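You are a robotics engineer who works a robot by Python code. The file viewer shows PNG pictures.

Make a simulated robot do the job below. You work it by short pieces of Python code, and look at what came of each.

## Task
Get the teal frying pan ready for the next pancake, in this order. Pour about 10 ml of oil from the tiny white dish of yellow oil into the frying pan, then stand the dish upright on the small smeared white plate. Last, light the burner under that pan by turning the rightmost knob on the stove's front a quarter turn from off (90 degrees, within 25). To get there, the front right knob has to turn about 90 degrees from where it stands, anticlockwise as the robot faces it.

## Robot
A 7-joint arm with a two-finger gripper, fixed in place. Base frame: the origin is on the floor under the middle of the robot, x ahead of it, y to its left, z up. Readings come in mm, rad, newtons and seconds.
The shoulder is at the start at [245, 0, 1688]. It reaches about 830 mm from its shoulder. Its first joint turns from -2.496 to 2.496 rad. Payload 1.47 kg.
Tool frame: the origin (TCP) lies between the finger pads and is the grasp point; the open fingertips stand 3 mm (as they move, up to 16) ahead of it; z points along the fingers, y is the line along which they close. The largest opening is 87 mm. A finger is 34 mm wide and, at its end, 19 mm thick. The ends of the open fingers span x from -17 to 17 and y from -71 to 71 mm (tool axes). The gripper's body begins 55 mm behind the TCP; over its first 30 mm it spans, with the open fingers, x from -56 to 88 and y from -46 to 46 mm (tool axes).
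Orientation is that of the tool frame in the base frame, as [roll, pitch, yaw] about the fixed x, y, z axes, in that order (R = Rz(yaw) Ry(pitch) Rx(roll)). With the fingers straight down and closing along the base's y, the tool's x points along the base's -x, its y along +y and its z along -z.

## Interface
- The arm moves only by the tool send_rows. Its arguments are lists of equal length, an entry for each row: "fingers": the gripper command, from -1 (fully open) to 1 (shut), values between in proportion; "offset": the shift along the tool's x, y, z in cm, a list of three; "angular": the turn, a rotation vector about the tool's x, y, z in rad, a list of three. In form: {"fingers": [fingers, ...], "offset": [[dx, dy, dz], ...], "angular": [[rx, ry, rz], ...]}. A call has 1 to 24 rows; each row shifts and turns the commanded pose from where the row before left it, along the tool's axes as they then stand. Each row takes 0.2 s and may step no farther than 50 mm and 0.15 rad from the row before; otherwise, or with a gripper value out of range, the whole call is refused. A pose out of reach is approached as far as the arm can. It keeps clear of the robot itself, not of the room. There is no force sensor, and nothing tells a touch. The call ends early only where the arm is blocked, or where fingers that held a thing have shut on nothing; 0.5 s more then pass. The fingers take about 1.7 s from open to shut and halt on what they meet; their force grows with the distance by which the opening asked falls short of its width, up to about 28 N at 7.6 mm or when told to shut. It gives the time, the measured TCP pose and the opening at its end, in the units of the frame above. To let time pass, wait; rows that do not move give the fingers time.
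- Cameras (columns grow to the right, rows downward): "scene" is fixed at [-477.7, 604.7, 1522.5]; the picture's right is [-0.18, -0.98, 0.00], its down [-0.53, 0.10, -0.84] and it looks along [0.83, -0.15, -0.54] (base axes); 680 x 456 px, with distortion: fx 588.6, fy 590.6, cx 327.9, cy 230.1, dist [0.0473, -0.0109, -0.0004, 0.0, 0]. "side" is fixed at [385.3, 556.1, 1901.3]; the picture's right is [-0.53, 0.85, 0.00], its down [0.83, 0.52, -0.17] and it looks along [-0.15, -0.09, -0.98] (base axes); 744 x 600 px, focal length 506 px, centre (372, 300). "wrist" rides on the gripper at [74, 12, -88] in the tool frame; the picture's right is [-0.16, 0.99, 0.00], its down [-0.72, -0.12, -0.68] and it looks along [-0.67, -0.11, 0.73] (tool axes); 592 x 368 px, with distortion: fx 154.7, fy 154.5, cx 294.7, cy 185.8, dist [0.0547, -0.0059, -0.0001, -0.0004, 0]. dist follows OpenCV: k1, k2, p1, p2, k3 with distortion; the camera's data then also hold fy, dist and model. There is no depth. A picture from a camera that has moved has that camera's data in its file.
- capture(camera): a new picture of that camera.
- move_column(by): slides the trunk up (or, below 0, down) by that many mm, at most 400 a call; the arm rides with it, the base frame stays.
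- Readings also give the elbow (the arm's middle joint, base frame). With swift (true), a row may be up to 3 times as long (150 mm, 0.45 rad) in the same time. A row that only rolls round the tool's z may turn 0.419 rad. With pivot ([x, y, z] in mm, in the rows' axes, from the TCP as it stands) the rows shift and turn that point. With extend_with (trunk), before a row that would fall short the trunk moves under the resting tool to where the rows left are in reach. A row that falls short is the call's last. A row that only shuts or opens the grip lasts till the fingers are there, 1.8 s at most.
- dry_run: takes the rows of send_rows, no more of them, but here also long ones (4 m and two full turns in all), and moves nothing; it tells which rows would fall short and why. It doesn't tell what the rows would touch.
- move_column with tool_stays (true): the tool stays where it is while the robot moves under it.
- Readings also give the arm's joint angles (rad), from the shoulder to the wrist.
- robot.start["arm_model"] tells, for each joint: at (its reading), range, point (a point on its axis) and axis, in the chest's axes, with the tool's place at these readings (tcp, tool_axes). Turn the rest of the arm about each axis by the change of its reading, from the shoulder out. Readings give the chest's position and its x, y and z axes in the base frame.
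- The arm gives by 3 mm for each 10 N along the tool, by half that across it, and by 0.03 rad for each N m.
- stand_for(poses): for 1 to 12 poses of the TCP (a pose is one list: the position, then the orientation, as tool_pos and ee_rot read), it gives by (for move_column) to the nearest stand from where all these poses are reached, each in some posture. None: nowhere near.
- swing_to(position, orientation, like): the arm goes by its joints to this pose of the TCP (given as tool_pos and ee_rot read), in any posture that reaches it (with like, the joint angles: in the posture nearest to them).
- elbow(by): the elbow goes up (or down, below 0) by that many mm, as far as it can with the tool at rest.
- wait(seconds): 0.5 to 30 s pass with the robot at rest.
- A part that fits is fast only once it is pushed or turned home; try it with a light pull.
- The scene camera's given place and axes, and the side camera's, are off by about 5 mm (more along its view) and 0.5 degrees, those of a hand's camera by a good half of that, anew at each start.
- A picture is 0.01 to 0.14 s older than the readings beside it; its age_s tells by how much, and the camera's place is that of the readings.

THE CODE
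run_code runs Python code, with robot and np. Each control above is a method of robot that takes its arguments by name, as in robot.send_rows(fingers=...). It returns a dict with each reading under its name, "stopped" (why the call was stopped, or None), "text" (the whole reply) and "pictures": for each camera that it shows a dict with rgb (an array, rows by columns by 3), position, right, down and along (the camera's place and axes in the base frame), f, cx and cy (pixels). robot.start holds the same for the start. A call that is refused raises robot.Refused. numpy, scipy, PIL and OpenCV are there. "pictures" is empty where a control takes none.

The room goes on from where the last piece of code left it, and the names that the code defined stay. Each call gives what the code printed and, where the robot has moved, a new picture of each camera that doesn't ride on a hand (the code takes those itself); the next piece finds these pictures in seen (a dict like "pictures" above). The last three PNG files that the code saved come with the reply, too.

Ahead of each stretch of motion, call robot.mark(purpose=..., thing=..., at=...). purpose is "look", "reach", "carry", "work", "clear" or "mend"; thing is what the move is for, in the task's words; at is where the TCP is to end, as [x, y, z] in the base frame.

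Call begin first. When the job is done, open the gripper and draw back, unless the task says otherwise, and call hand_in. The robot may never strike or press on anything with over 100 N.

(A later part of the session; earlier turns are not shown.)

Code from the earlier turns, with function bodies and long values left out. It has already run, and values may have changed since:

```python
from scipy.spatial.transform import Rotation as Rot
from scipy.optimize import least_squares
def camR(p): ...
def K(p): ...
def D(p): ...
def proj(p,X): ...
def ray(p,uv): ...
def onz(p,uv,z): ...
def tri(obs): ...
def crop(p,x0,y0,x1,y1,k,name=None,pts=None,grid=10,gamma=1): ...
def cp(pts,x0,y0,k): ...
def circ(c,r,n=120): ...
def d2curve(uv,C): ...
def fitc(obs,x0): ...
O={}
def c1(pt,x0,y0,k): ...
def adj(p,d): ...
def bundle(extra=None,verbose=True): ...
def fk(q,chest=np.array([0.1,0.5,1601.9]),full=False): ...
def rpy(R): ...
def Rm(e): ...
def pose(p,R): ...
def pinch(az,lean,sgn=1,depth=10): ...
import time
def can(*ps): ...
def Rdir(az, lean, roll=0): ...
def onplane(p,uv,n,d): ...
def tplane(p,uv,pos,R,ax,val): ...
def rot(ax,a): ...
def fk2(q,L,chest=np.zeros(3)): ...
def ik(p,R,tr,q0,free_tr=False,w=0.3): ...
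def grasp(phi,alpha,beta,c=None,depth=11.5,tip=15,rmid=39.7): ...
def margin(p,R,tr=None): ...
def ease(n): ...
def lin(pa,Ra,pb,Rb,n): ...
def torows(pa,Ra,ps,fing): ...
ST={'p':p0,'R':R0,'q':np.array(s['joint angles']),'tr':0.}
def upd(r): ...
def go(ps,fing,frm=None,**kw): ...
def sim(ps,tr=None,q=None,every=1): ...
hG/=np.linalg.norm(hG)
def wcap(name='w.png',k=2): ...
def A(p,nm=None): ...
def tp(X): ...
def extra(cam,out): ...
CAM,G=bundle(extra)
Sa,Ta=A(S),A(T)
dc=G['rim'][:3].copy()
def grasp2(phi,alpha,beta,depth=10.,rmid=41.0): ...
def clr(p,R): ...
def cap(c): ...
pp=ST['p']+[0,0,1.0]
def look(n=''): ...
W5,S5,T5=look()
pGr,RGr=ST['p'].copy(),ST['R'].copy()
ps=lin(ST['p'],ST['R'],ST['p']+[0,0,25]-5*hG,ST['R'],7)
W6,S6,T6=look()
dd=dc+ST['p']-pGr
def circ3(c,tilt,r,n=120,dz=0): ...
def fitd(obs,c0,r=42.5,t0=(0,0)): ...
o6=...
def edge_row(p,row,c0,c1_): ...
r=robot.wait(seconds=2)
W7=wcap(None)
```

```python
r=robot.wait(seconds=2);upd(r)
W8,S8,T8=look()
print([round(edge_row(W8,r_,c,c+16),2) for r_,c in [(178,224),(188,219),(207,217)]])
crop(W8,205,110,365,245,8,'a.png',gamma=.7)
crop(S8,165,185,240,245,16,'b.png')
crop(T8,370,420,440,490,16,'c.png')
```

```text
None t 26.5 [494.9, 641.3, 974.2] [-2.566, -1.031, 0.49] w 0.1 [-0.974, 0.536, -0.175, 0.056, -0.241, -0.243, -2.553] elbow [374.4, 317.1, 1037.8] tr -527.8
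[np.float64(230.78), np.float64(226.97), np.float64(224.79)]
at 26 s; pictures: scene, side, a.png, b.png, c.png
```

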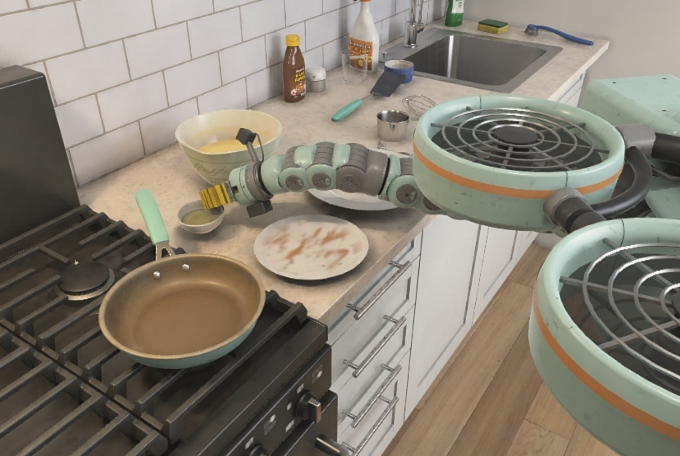

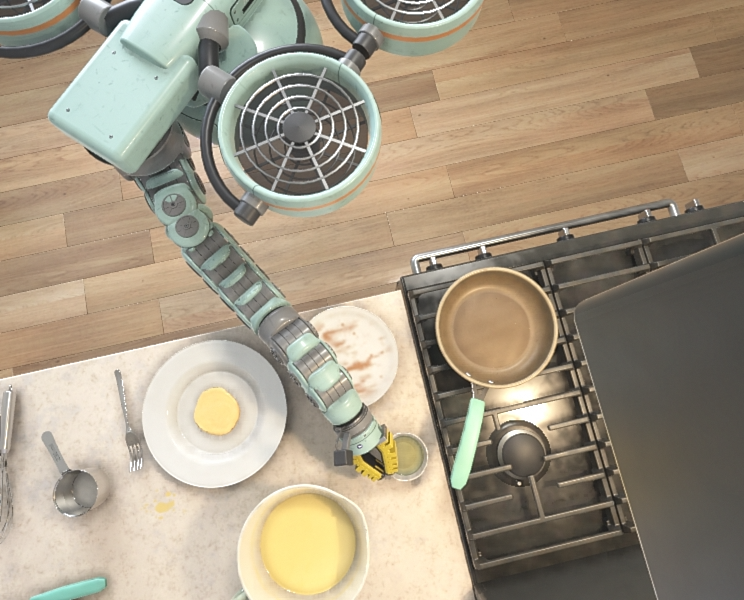

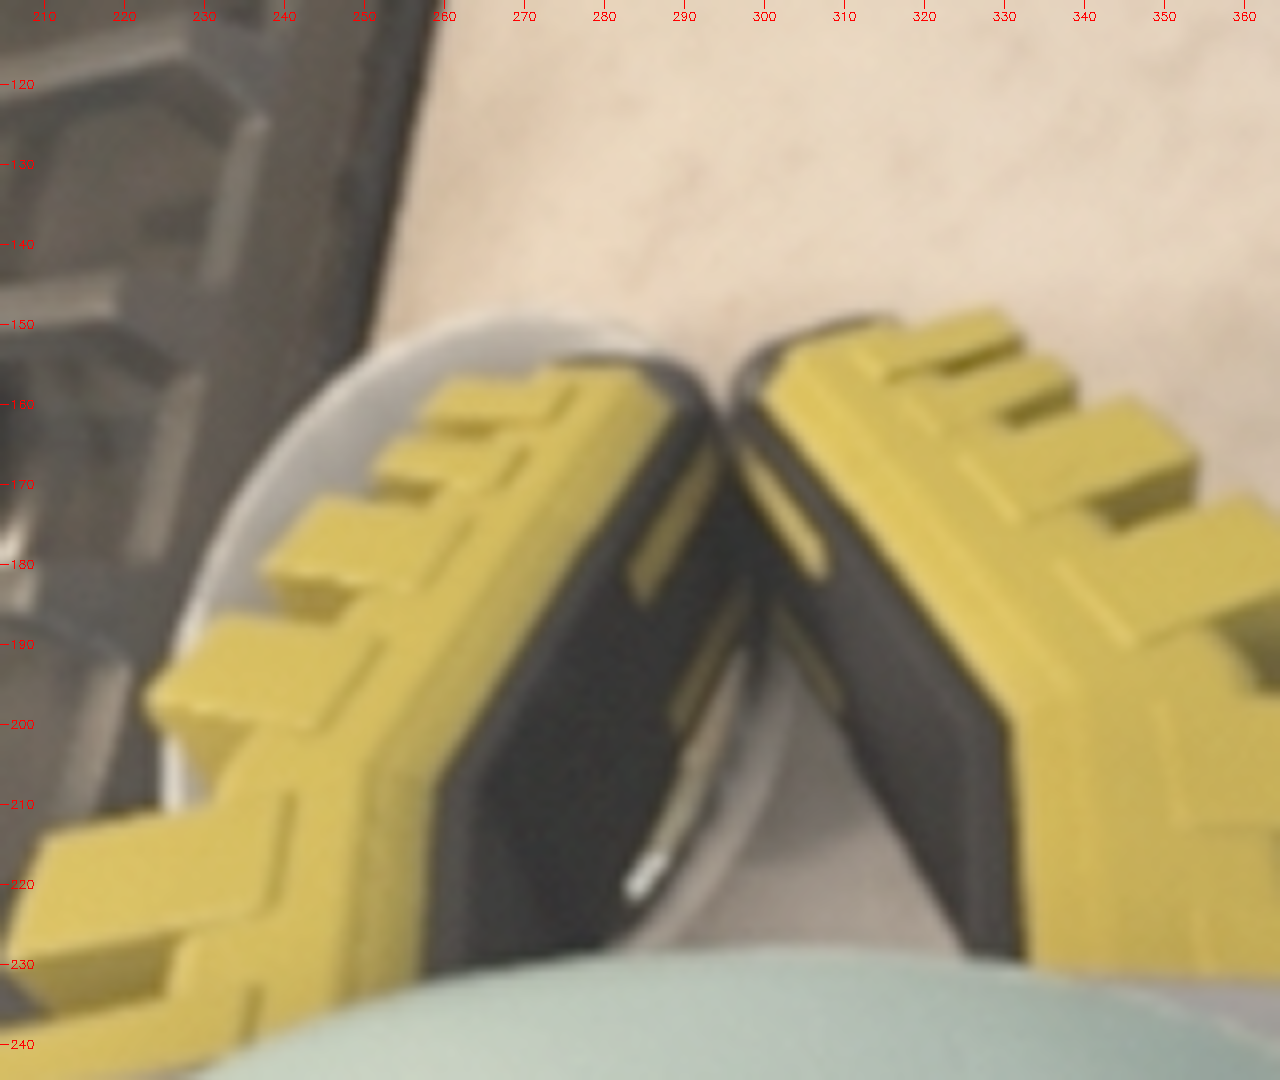

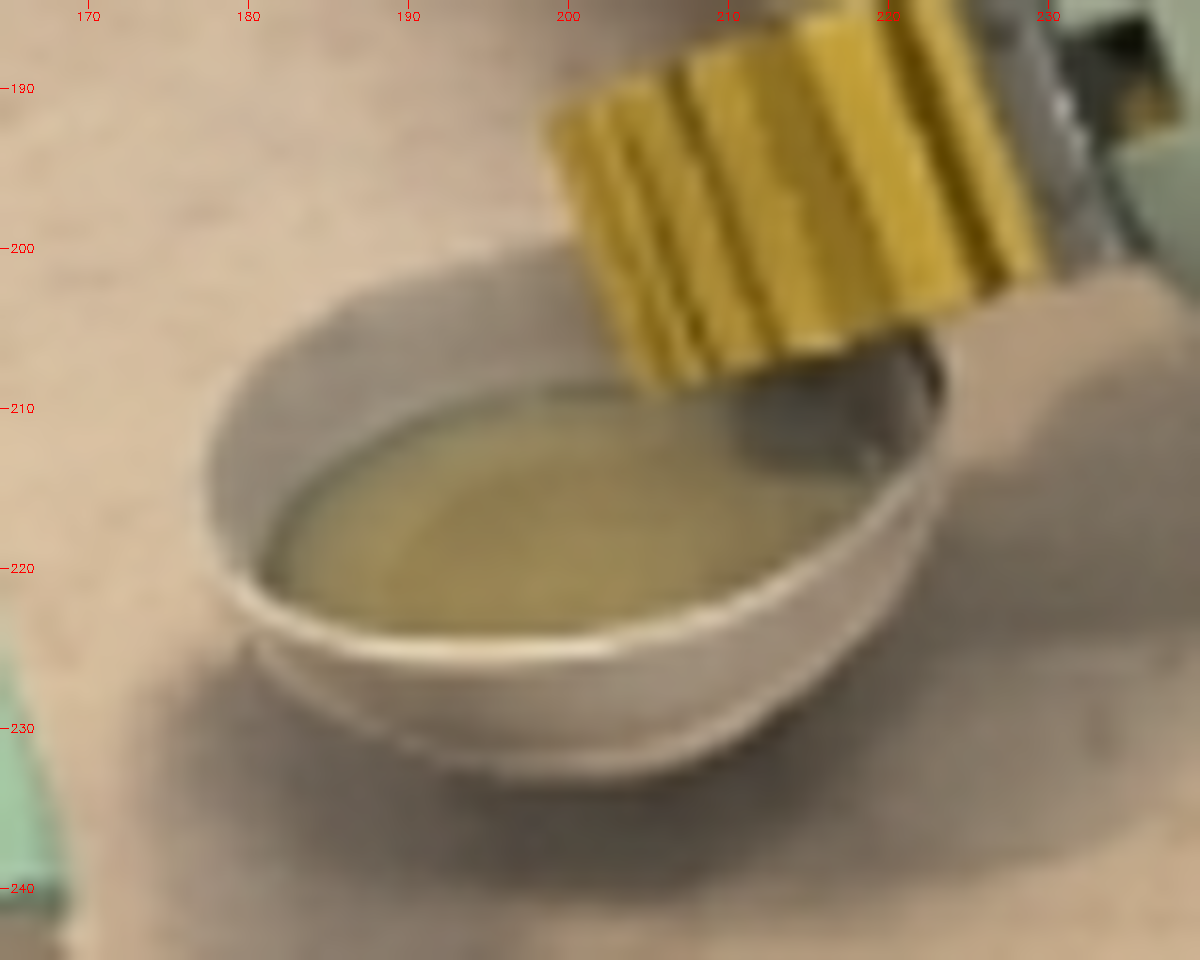

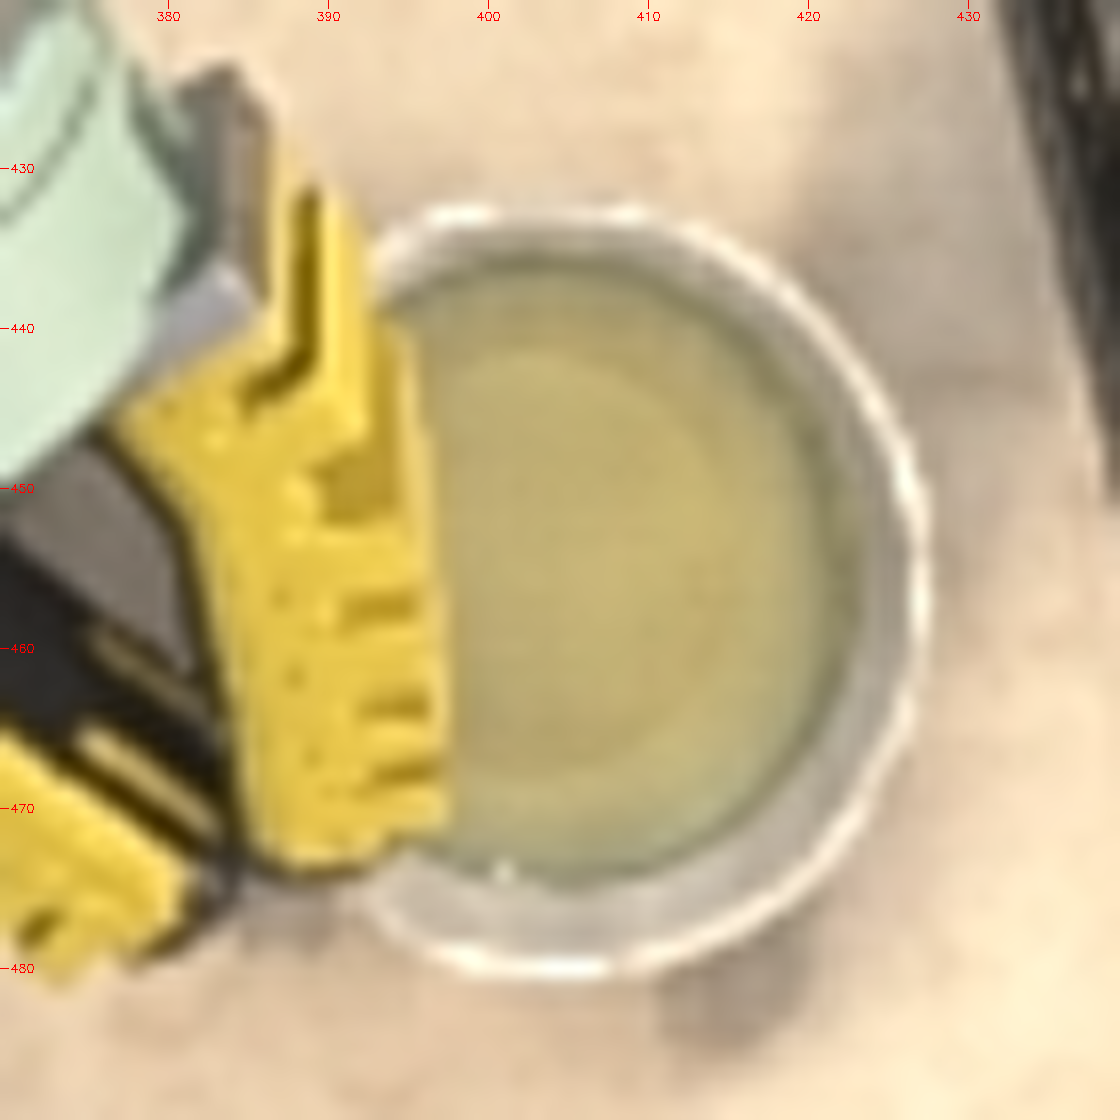

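```python
o8=[(Sa,cp([(192,490),(222,400),(300,320),(400,268),(520,238),(955,410),(930,490),(850,565),(740,625),(620,660),(480,676),(360,660),(270,625),(215,570)],165,185,16)),
(Ta,cp([(380,240),(450,205),(560,196),(690,222),(800,295),(890,410),(935,570),(912,730),(840,850),(720,940),(570,980),(440,960)],370,420,16)),
(A(W8),cp([(166,800),(162,730),(177,630),(212,535),(266,450),(335,382),(425,328),(515,309),(590,316)],205,110,8))]
c8,n8=fitd(o8,dd);c8b,n8b=fitd(o8[:2],dd)
oil8=[(Sa,cp([(252,555),(290,490),(370,432),(470,395),(570,380)],165,185,16)),(Ta,cp([(400,295),(470,262),(550,250),(660,272),(760,345),(835,450),(865,570),(840,700),(770,800),(680,865),(570,890),(440,865)],370,420,16))]
print(fitc(oil8,np.r_[c8-[0,0,12],35]))
from scipy.interpolate import PchipInterpolator
def cavity(floor=23.,r12=35.):
    pr=PchipInterpolator([0,6,12.5,12.5+(floor-12.5)*.6,floor],[39.8,38.1,r12,r12-4.8,24.]);g=np.arange(-42,42.1,.7);d=np.arange(.125,floor,.25)
    X,Y,Dd=np.meshgrid(g,g,d,indexing='ij');m=np.hypot(X,Y)<pr(Dd);return np.c_[X[m],Y[m],-Dd[m]],.7*.7*.25/1000
for fl in [21,23,24.5]:
    C,dv=cavity(fl);V0=(C[:,2]<-12.5).sum()*dv;out=[]
    for th in [16,18,20,22,23,24,25,26,28,30]:
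        t=np.radians(th);h=C[:,2]*np.cos(t)-C[:,0]*np.sin(t);out.append((th,round(V0-(h<-40.3*np.sin(t)).sum()*dv,1)))
    print(fl,round(V0,1),[(a,float(b)) for a,b in out])
nD=(n8+n8b)/2;nD/=np.linalg.norm(nD)
DT={'c':ST['R'].T@(c8b-ST['p']),'n':ST['R'].T@nD}
def level(R):
    n=R@DT['n'];ax=np.cross(n,[0,0,1]);return Rot.from_rotvec(ax/np.linalg.norm(ax)*np.arccos(n[2])).as_matrix()@R
Rl=rot(2,np.radians(21))@level(ST['R']);pP=np.array([253,650,1052.])
uP=Rl@DT['c'];uP[2]=0;uP/=np.linalg.norm(uP);axP=np.cross([0,0,1],uP);print(uP,Rl@DT['c'])
def tiltR(deg): return Rot.from_rotvec(axP*np.radians(deg)).as_matrix()@Rl
def bez(P,u):
    P=[np.array(p,float) for p in P]
    while len(P)>1: P=[a+(b-a)*u for a,b in zip(P[:-1],P[1:])]
    return P[0]
pa,Ra=ST['p'].copy(),ST['R'].copy();Rla=level(Ra);rvl=Rot.from_matrix(Rla@Ra.T).as_rotvec()
carry=[]
for u in ease(24):
    p=bez([pa,pa+[-8,-22,75],[440,612,1062],[340,635,1058],pP],u)
    k=(pa[0]-p[0])/(pa[0]-pP[0]);carry.append((p,rot(2,np.radians(21)*k)@Rot.from_rotvec(rvl*min(1,u*3)).as_matrix()@Ra))
q=sim(carry,every=3)
pour=[(pP-[0,0,10*min(1,a/16)],tiltR(a)) for a in [8,16,22,26,30]]
sim(pour,q=q)
print(robot.dry_run(**torows(pa,Ra,carry[1::2]+pour,1))['text'])
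```

```text
centre [457.  664.6 966.1] tilt 4.1 toward 162.0 rms 0.29
centre [457.1 664.6 966.3] tilt 4.9 toward 150.0 rms 0.25
(array([456.49000333, 665.45822073, 954.76812359,  34.70311336]), np.float64(0.18900444369924937))
21 25.4 [(16, -7.1), (18, -2.3), (20, 1.9), (22, 5.4), (23, 7.0), (24, 8.4), (25, 9.7), (26, 10.9), (28, 13.1), (30, 14.9)]
23 31.3 [(16, -6.8), (18, -1.8), (20, 2.8), (22, 6.9), (23, 8.7), (24, 10.5), (25, 12.0), (26, 13.5), (28, 16.0), (30, 18.2)]
24.5 35.7 [(16, -6.6), (18, -1.5), (20, 3.3), (22, 7.7), (23, 9.7), (24, 11.7), (25, 13.4), (26, 15.1), (28, 18.0), (30, 20.5)]
[-0.98308926  0.18312705  0.        ] [-44.09204062   8.21333899  -4.3965054 ]
0 [495. 641. 976.] [-0.95  0.53 -0.19  0.06 -0.25 -0.25 -2.55] 0.0 clear 87
3 [491. 635. 994.] [-0.88  0.53 -0.24  0.08 -0.24 -0.28 -2.55] 0.0 clear 92
6 [ 478.  627. 1022.] [-0.8   0.54 -0.3   0.11 -0.21 -0.32 -2.54] 0.0 clear 99
9 [ 448.  623. 1043.] [-0.74  0.54 -0.36  0.13 -0.2  -0.35 -2.51] 0.0 clear 106
12 [ 401.  625. 1054.] [-0.74  0.55 -0.41  0.15 -0.21 -0.37 -2.5 ] 0.0 clear 112
15 [ 344.  634. 1056.] [-0.8   0.55 -0.43  0.15 -0.22 -0.37 -2.48] 0.0 clear 117
18 [ 293.  643. 1054.] [-0.89  0.55 -0.42  0.14 -0.21 -0.36 -2.47] 0.0 clear 124
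21 [ 260.  649. 1052.] [-0.96  0.56 -0.4   0.13 -0.2  -0.35 -2.47] 0.0 clear 129
23 [ 253.  650. 1052.] [-0.98  0.56 -0.4   0.13 -0.2  -0.35 -2.47] 0.0 clear 130
0 [ 253.  650. 1047.] [-1.01  0.57 -0.4   0.11 -0.28 -0.36 -2.52] 0.0 clear 136
1 [ 253.  650. 1042.] [-1.03  0.57 -0.4   0.1  -0.37 -0.36 -2.57] 0.0 clear 140
2 [ 253.  650. 1042.] [-1.06  0.58 -0.4   0.09 -0.43 -0.36 -2.61] 0.0 clear 146
3 [ 253.  650. 1042.] [-1.08  0.59 -0.39  0.08 -0.47 -0.37 -2.63] 0.0 clear 149
4 [ 253.  650. 1042.] [-1.1   0.59 -0.39  0.08 -0.51 -0.37 -2.66] 0.0 clear 152
every row is in reach
at 26 s; pictures: scene, side
```

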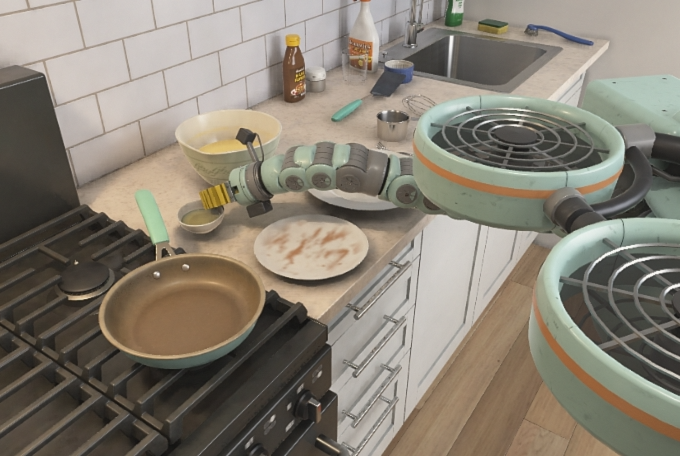

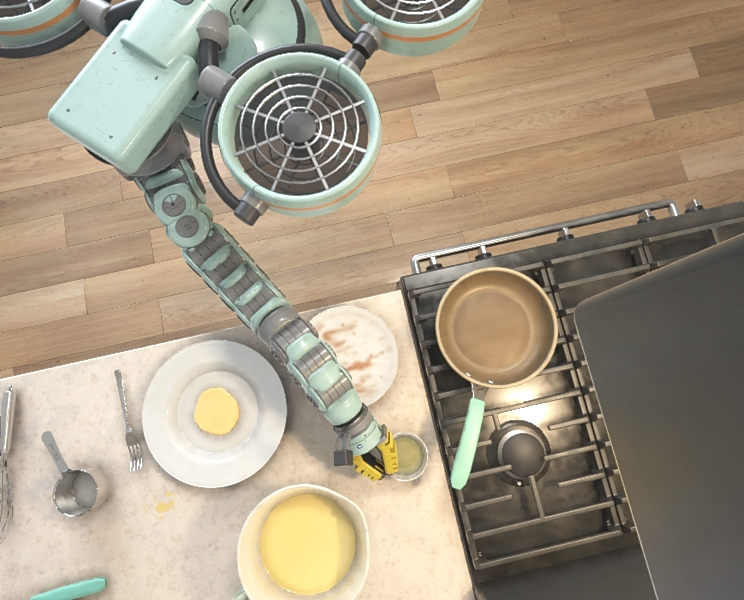

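```python
robot.mark(purpose='carry',thing='tiny white dish of oil',at=[float(v) for v in pP])
r=go(carry,1)
W9,S9,T9=look()
def pred():
    c=ST['p']+ST['R']@DT['c'];n=ST['R']@DT['n'];ax=np.cross([0,0,1],n);return c,ax/np.linalg.norm(ax)*np.arccos(n[2])
def show(w,s_,t,ov=True):
    c,tl=pred();X=circ3(c,tl,42.5,40);print('pred',c.round(1),np.degrees(np.linalg.norm(tl)).round(1))
    crop(w,165,110,325,265,7,'a.png',gamma=.7,pts=[proj(A(w),X)] if ov else None)
    crop(s_,150,210,240,290,14,'b.png',pts=[proj(Sa,X)] if ov else None)
    crop(t,440,315,520,395,14,'c.png',pts=[proj(Ta,X)] if ov else None)
show(W9,S9,T9)
print([round(edge_row(W9,r_,c,c+16),2) for r_,c in [(178,224),(188,219),(207,217)]])
```

```text
stopped in row 21: the arm was blocked (arm near the robot's body); the commanded pose is now the measured one t 31.0 [287.9, 645.5, 1054.4] [-2.455, -0.981, 0.706] w 0.1 [-0.988, 0.545, -0.365, 0.15, -0.209, -0.375, -2.506] elbow [289.6, 311.6, 1064.8] tr -530.0
err [34.9 -4.5  2.4] [ 0.01 -0.04 -3.25]
pred [ 244.3  656.2 1050. ] 0.0
[np.float64(231.93), np.float64(228.23), np.float64(225.47)]
at 33 s; pictures: scene, side, a.png, b.png, c.png
```

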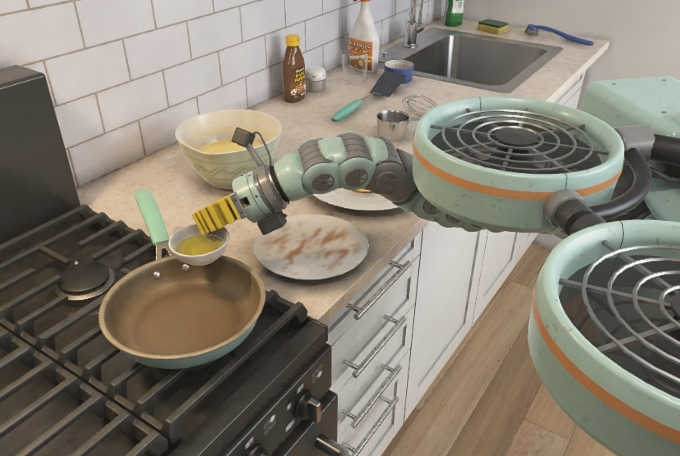

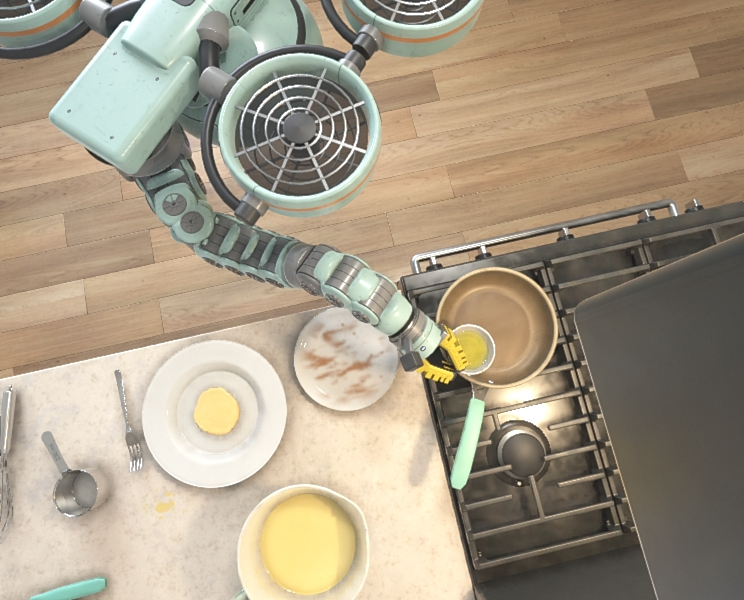

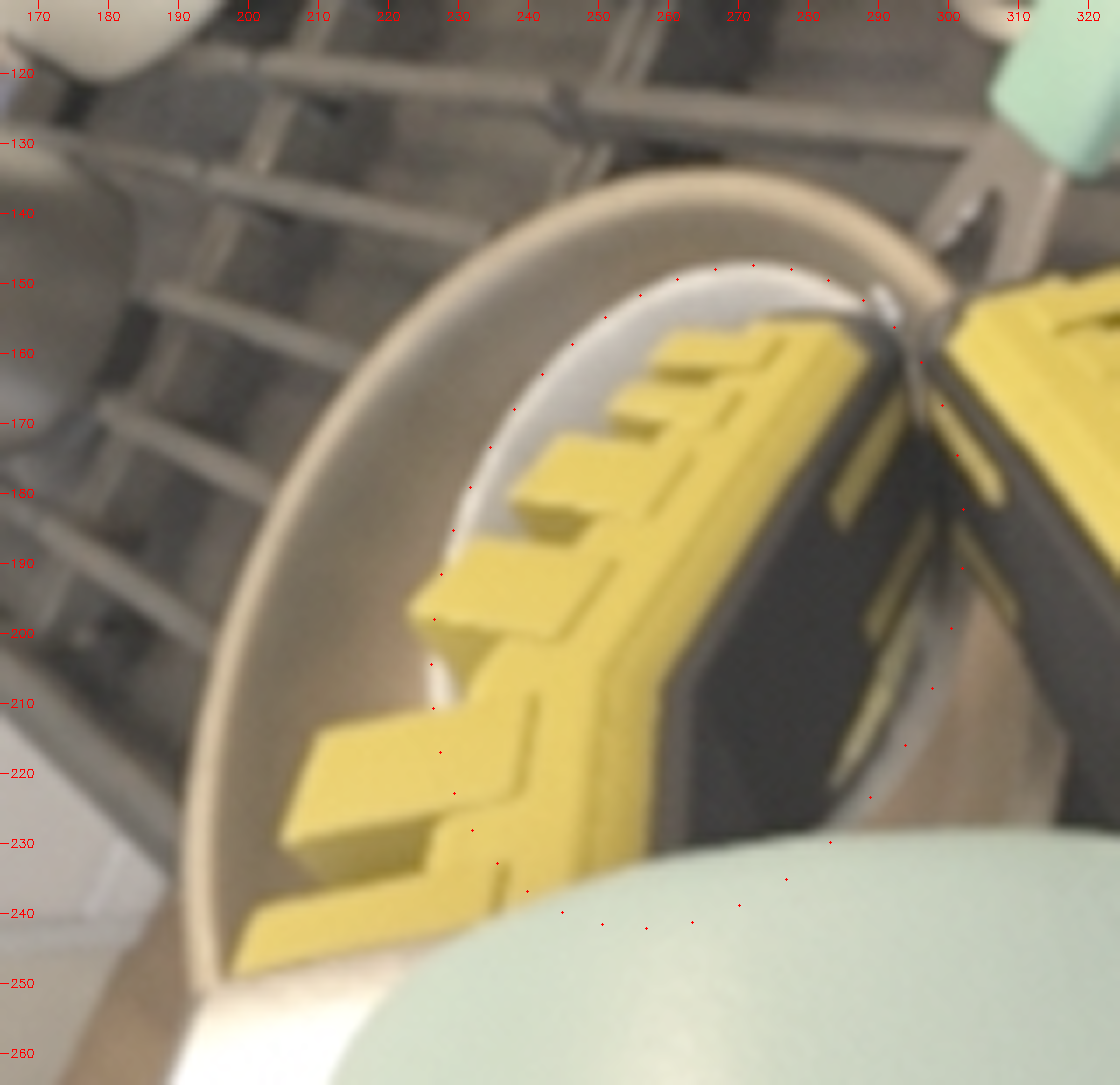

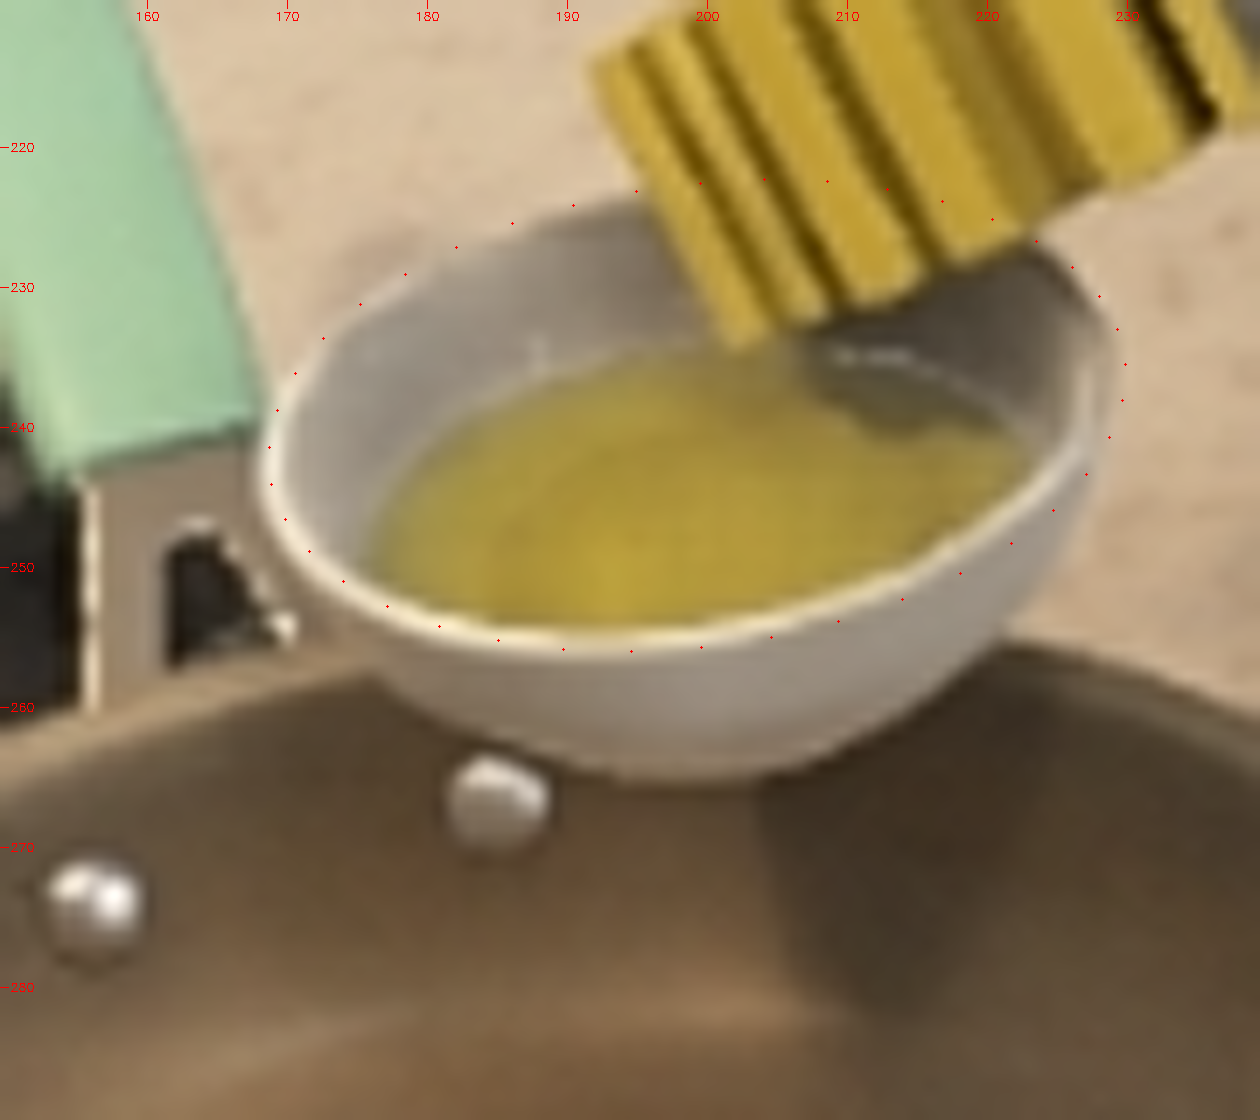

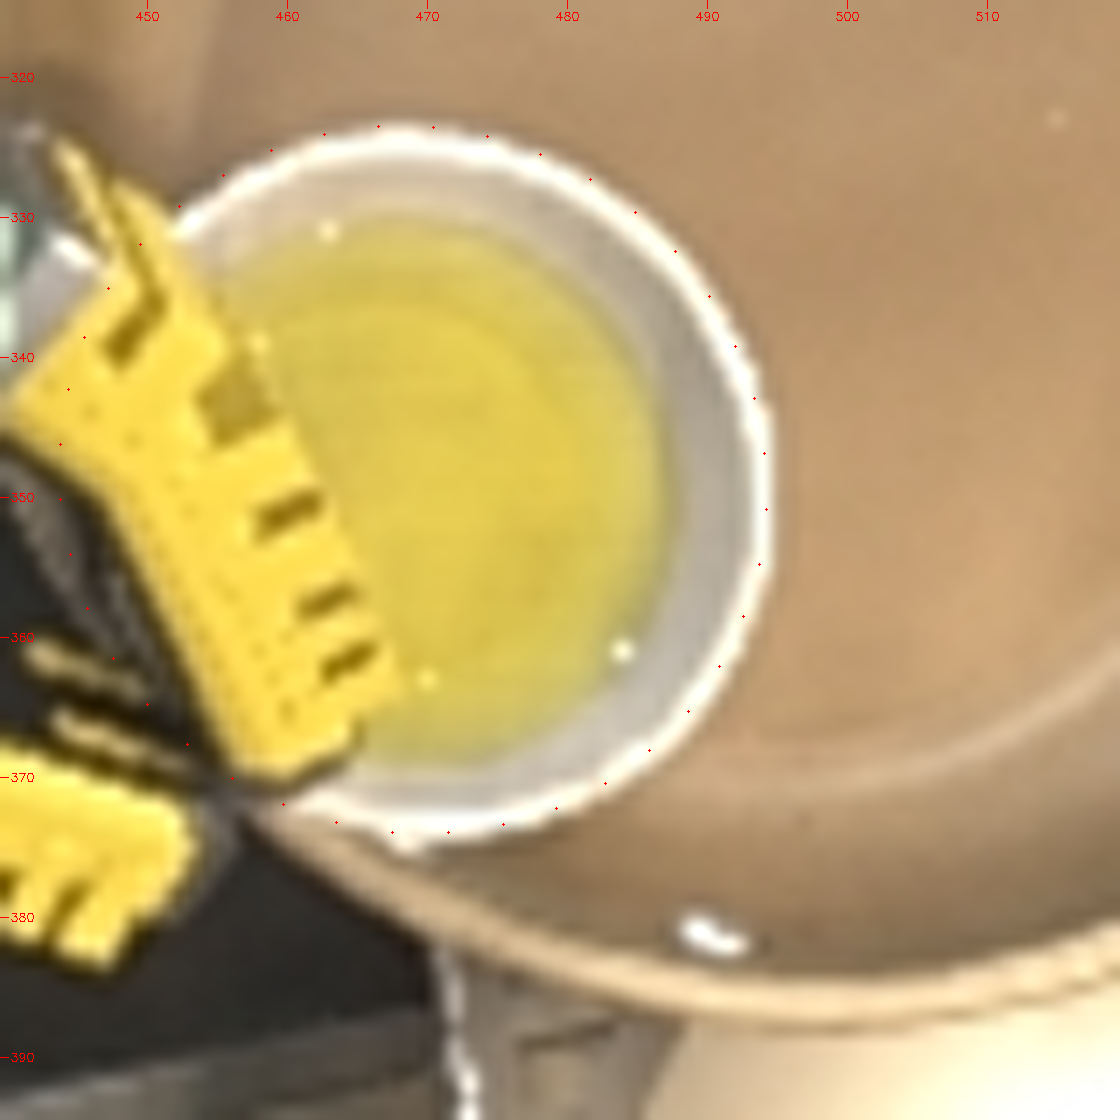

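```python
pB,RB=ST['p'].copy(),ST['R'].copy()
uP=RB@DT['c'];uP[2]=0;uP/=np.linalg.norm(uP);axP=np.cross([0,0,1],uP);azB=np.arctan2(RB[1,2],RB[0,2])
def pourpose(deg):
    R=Rot.from_rotvec(axP*np.radians(deg)).as_matrix()@RB
    R=rot(2,azB-np.arctan2(R[1,2],R[0,2]))@R
    k=np.clip(deg/15,0,1)
    return pB+np.array([0,2,-12])*k,R
sim([pourpose(a) for a in [0,8,15,20,25,28]])
p,R=pourpose(25);n=R@DT['n'];c=p+R@DT['c'];dn=np.array([0,0,-1.])+n*n[2];dn/=np.linalg.norm(dn);print('lip',c+42*dn)
robot.mark(purpose='work',thing='pour oil from the dish into the frying pan',at=[float(v) for v in p])
r=go([pourpose(15*u) for u in ease(10)],1)
W10,S10,T10=look();show(W10,S10,T10)
print([round(edge_row(W10,r_,c,c+16),2) for r_,c in [(178,224),(188,219),(207,217)]])
```

```text
0 [ 288.  646. 1054.] [-0.97  0.54 -0.37  0.15 -0.21 -0.38 -2.51] 0.0 clear 119
1 [ 288.  647. 1048.] [-0.97  0.55 -0.37  0.14 -0.21 -0.37 -2.65] 0.0 clear 120
2 [ 288.  648. 1042.] [-0.96  0.55 -0.38  0.14 -0.21 -0.37 -2.78] 0.0 clear 120
3 [ 288.  648. 1042.] [-0.95  0.55 -0.39  0.13 -0.2  -0.36 -2.87] 0.0 clear 121
4 [ 288.  648. 1042.] [-0.93  0.56 -0.39  0.13 -0.2  -0.36 -2.96] 0.0 clear 122
5 [ 288.  648. 1042.] [-0.91  0.56 -0.41  0.12 -0.2  -0.35 -3.  ] 0.0 clear 124
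lip [ 211.09394288  649.30233461 1001.65790461]
None t 35.1 [287.5, 646.9, 1043.7] [-2.92, -1.088, 1.239] w 0.1 [-0.892, 0.586, -0.414, 0.094, -0.159, -0.335, -2.717] elbow [296.7, 314.1, 1078.6] tr -530.0
err [-0.4 -0.6  1.3] [-0.07  0.22  0.1 ]
pred [ 245.5  651.5 1028. ] 14.8
[np.float64(232.05), np.float64(228.33), np.float64(225.69)]
at 37 s; pictures: scene, side, a.png, b.png, c.png
```

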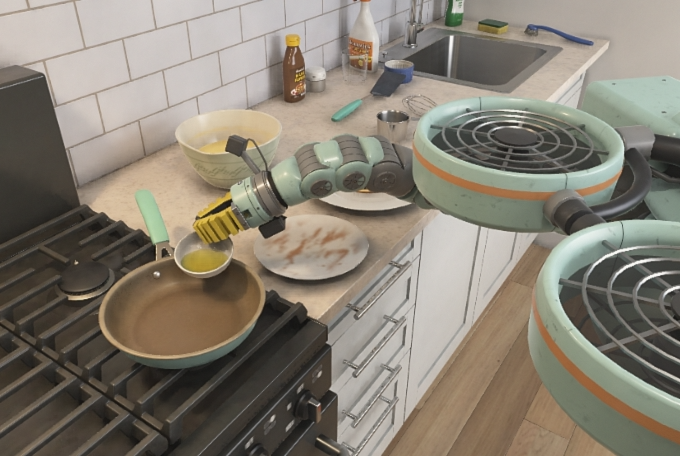

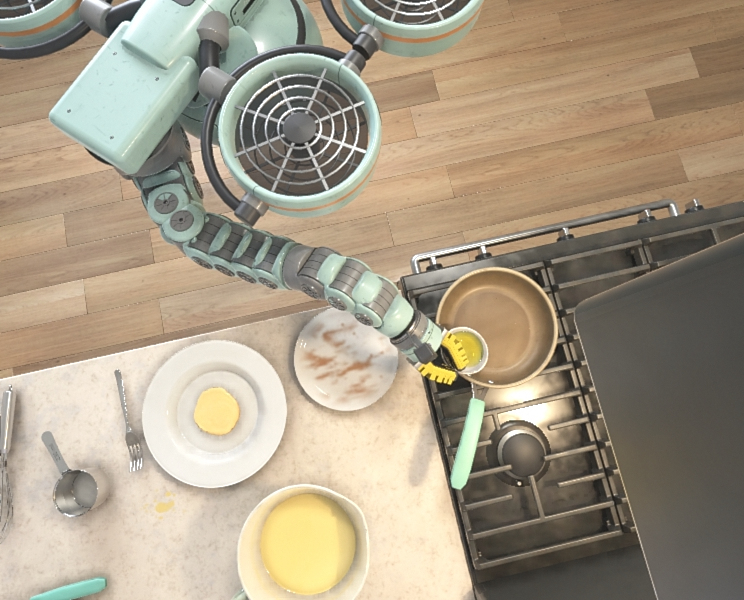

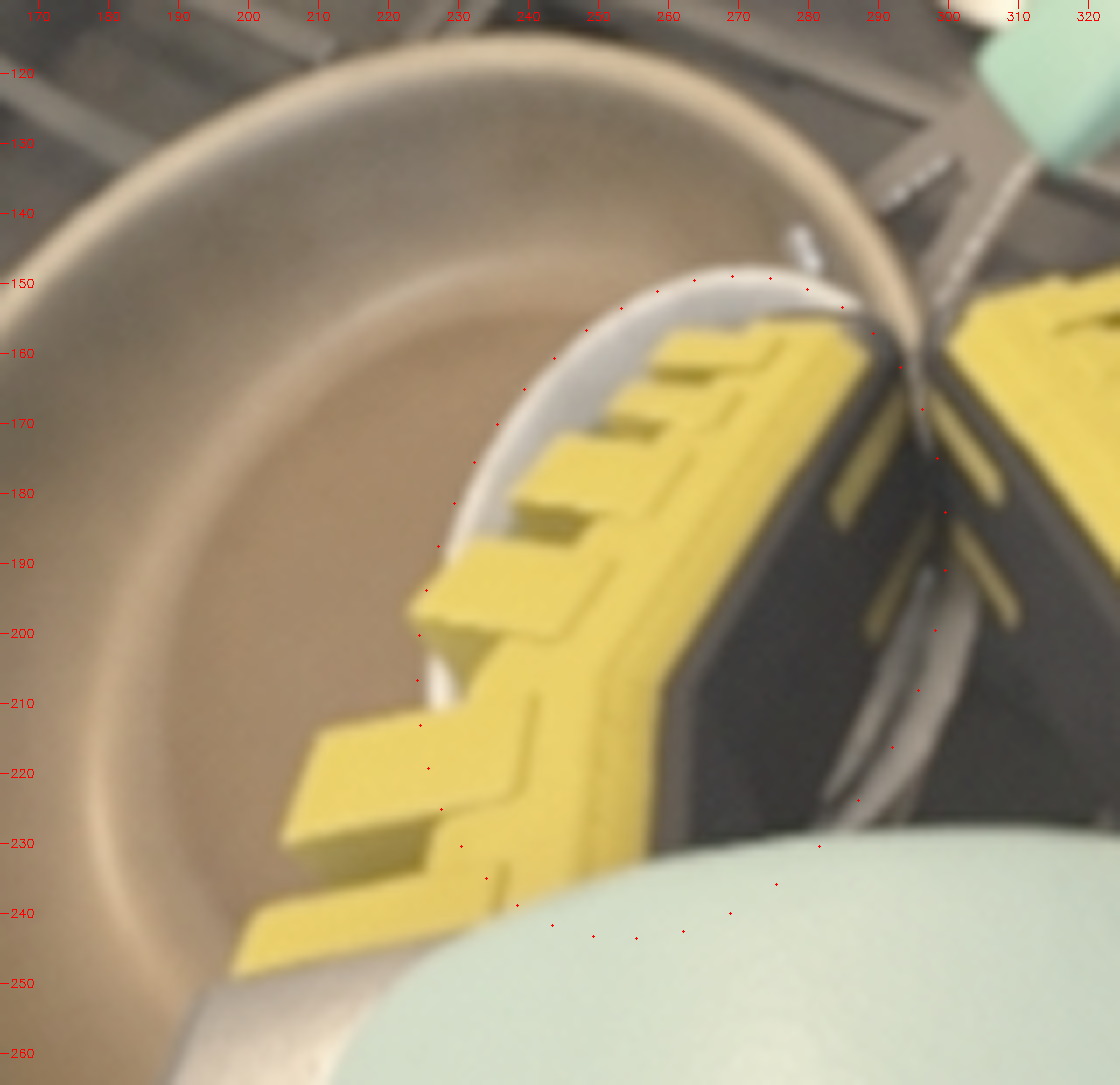

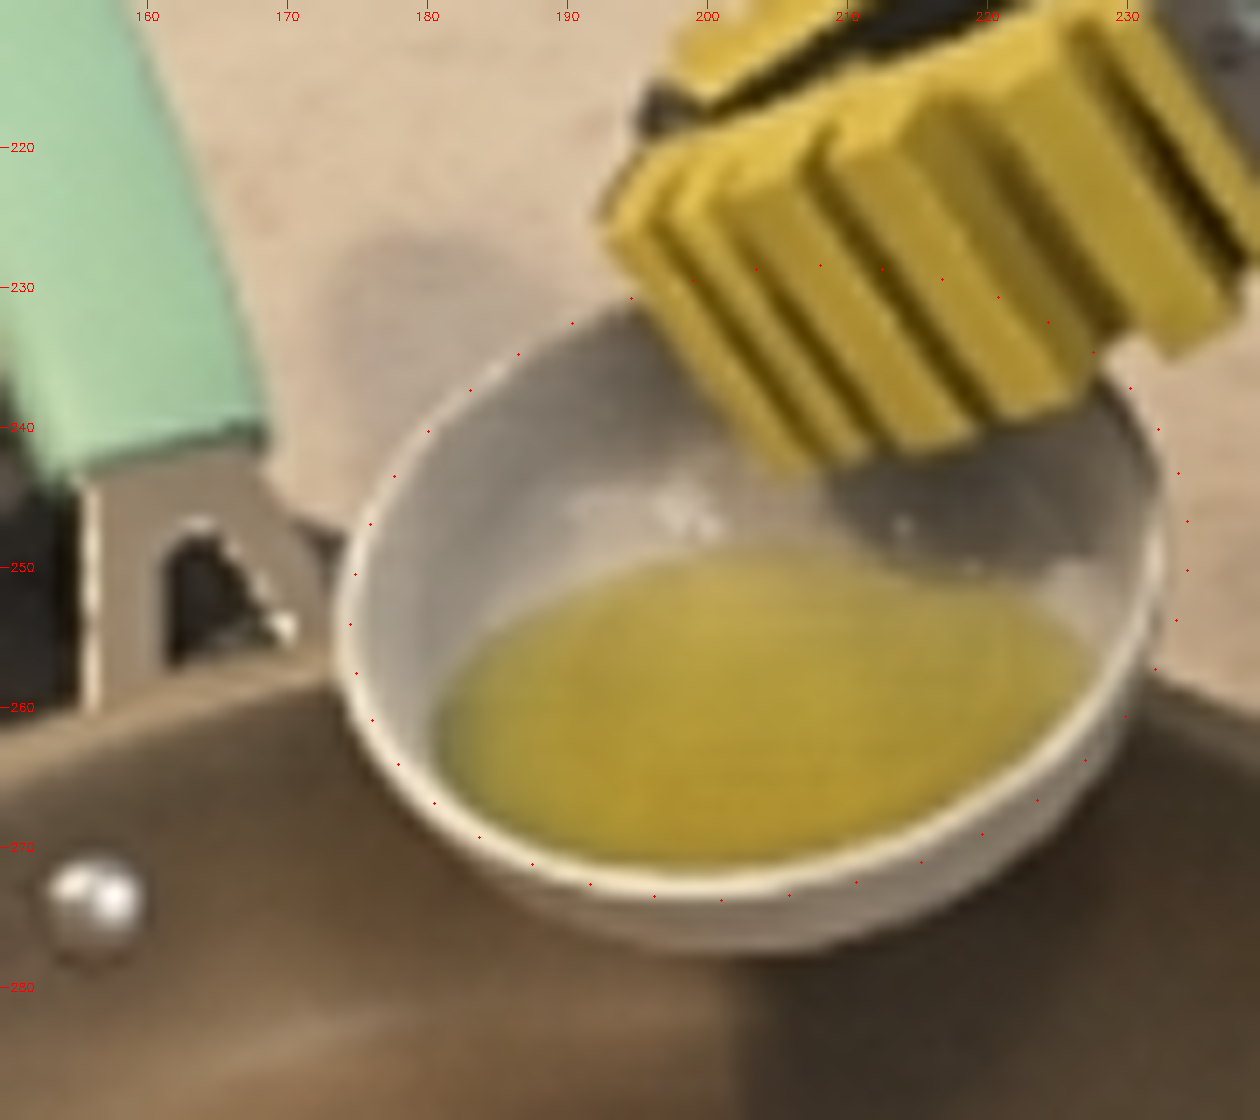

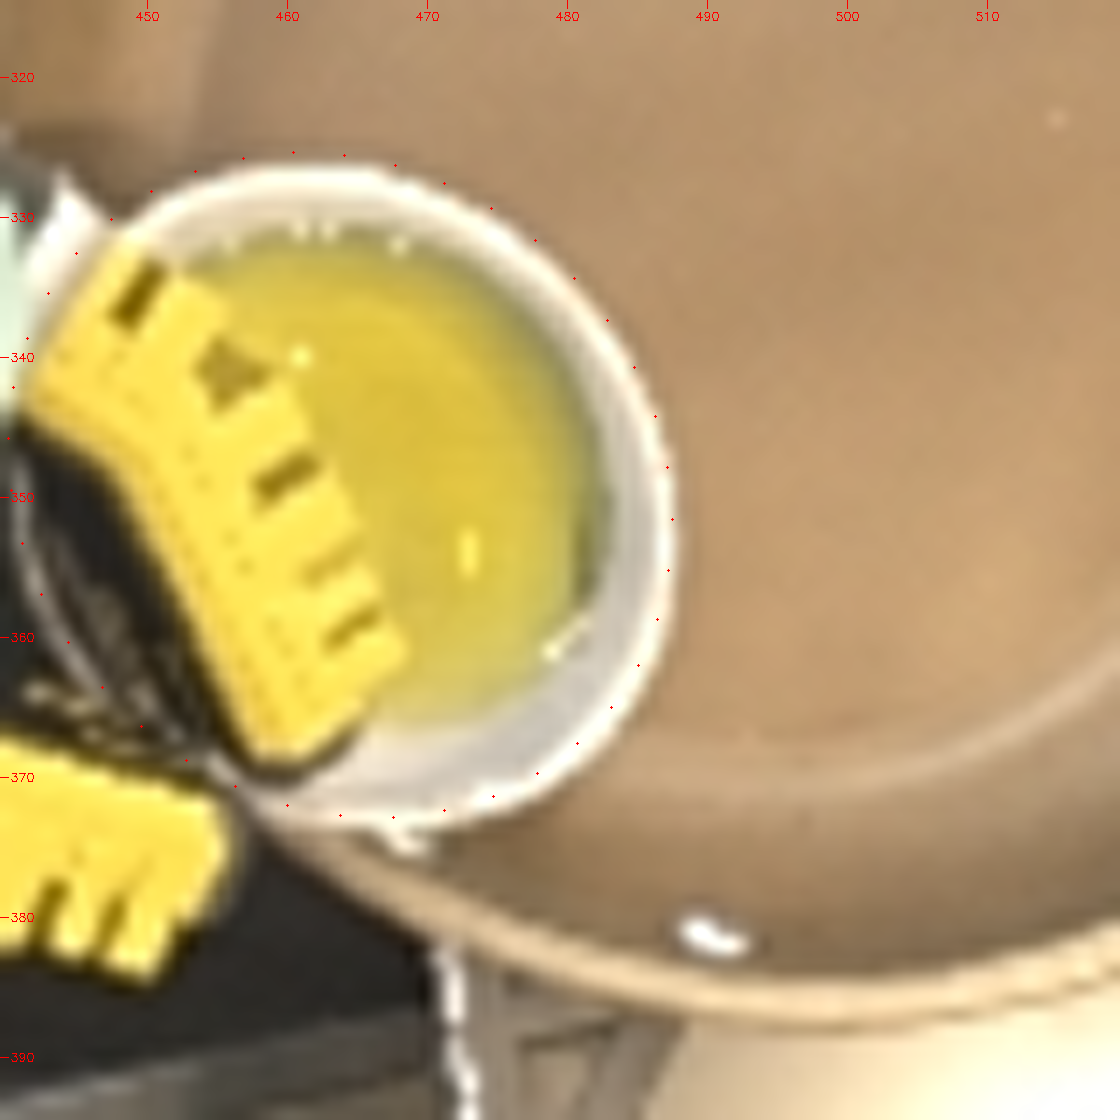

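```python
o10=[(Sa,cp([(333,620),(352,525),(405,440),(480,372),(570,322),(1165,480),(1160,590),(1110,700),(1030,785),(930,848),(820,885),(700,900),(580,885),(470,838),(385,760),(345,690)],150,210,14)),
(Ta,cp([(150,205),(230,172),(320,162),(430,182),(530,245),(610,335),(665,445),(680,540),(660,650),(600,745),(510,805),(400,832),(300,822)],440,315,14))]
c10,n10=fitd(o10,pred()[0],t0=pred()[1][:2])
o9=[(Sa,cp([(256,470),(285,380),(350,305),(450,250),(570,207),(1112,350),(1090,450),(1010,535),(890,600),(750,642),(610,657),(480,645),(370,605),(290,545)],150,210,14)),
(Ta,cp([(185,205),(280,148),(400,124),(520,148),(630,205),(720,305),(775,480),(755,610),(690,730),(590,805),(450,843),(330,828)],440,315,14))]
c9,n9=fitd(o9,pred()[0])
time.sleep(1.5)
W11,S11,T11=look();show(W11,S11,T11,False)
```

```text
centre [ 246.3  653.2 1028. ] tilt 15.0 toward 169.0 rms 0.19
centre [ 244.2  657.3 1050. ] tilt 0.5 toward 102.0 rms 0.2
pred [ 245.5  651.5 1028. ] 14.8
at 37 s; pictures: a.png, b.png, c.png
```

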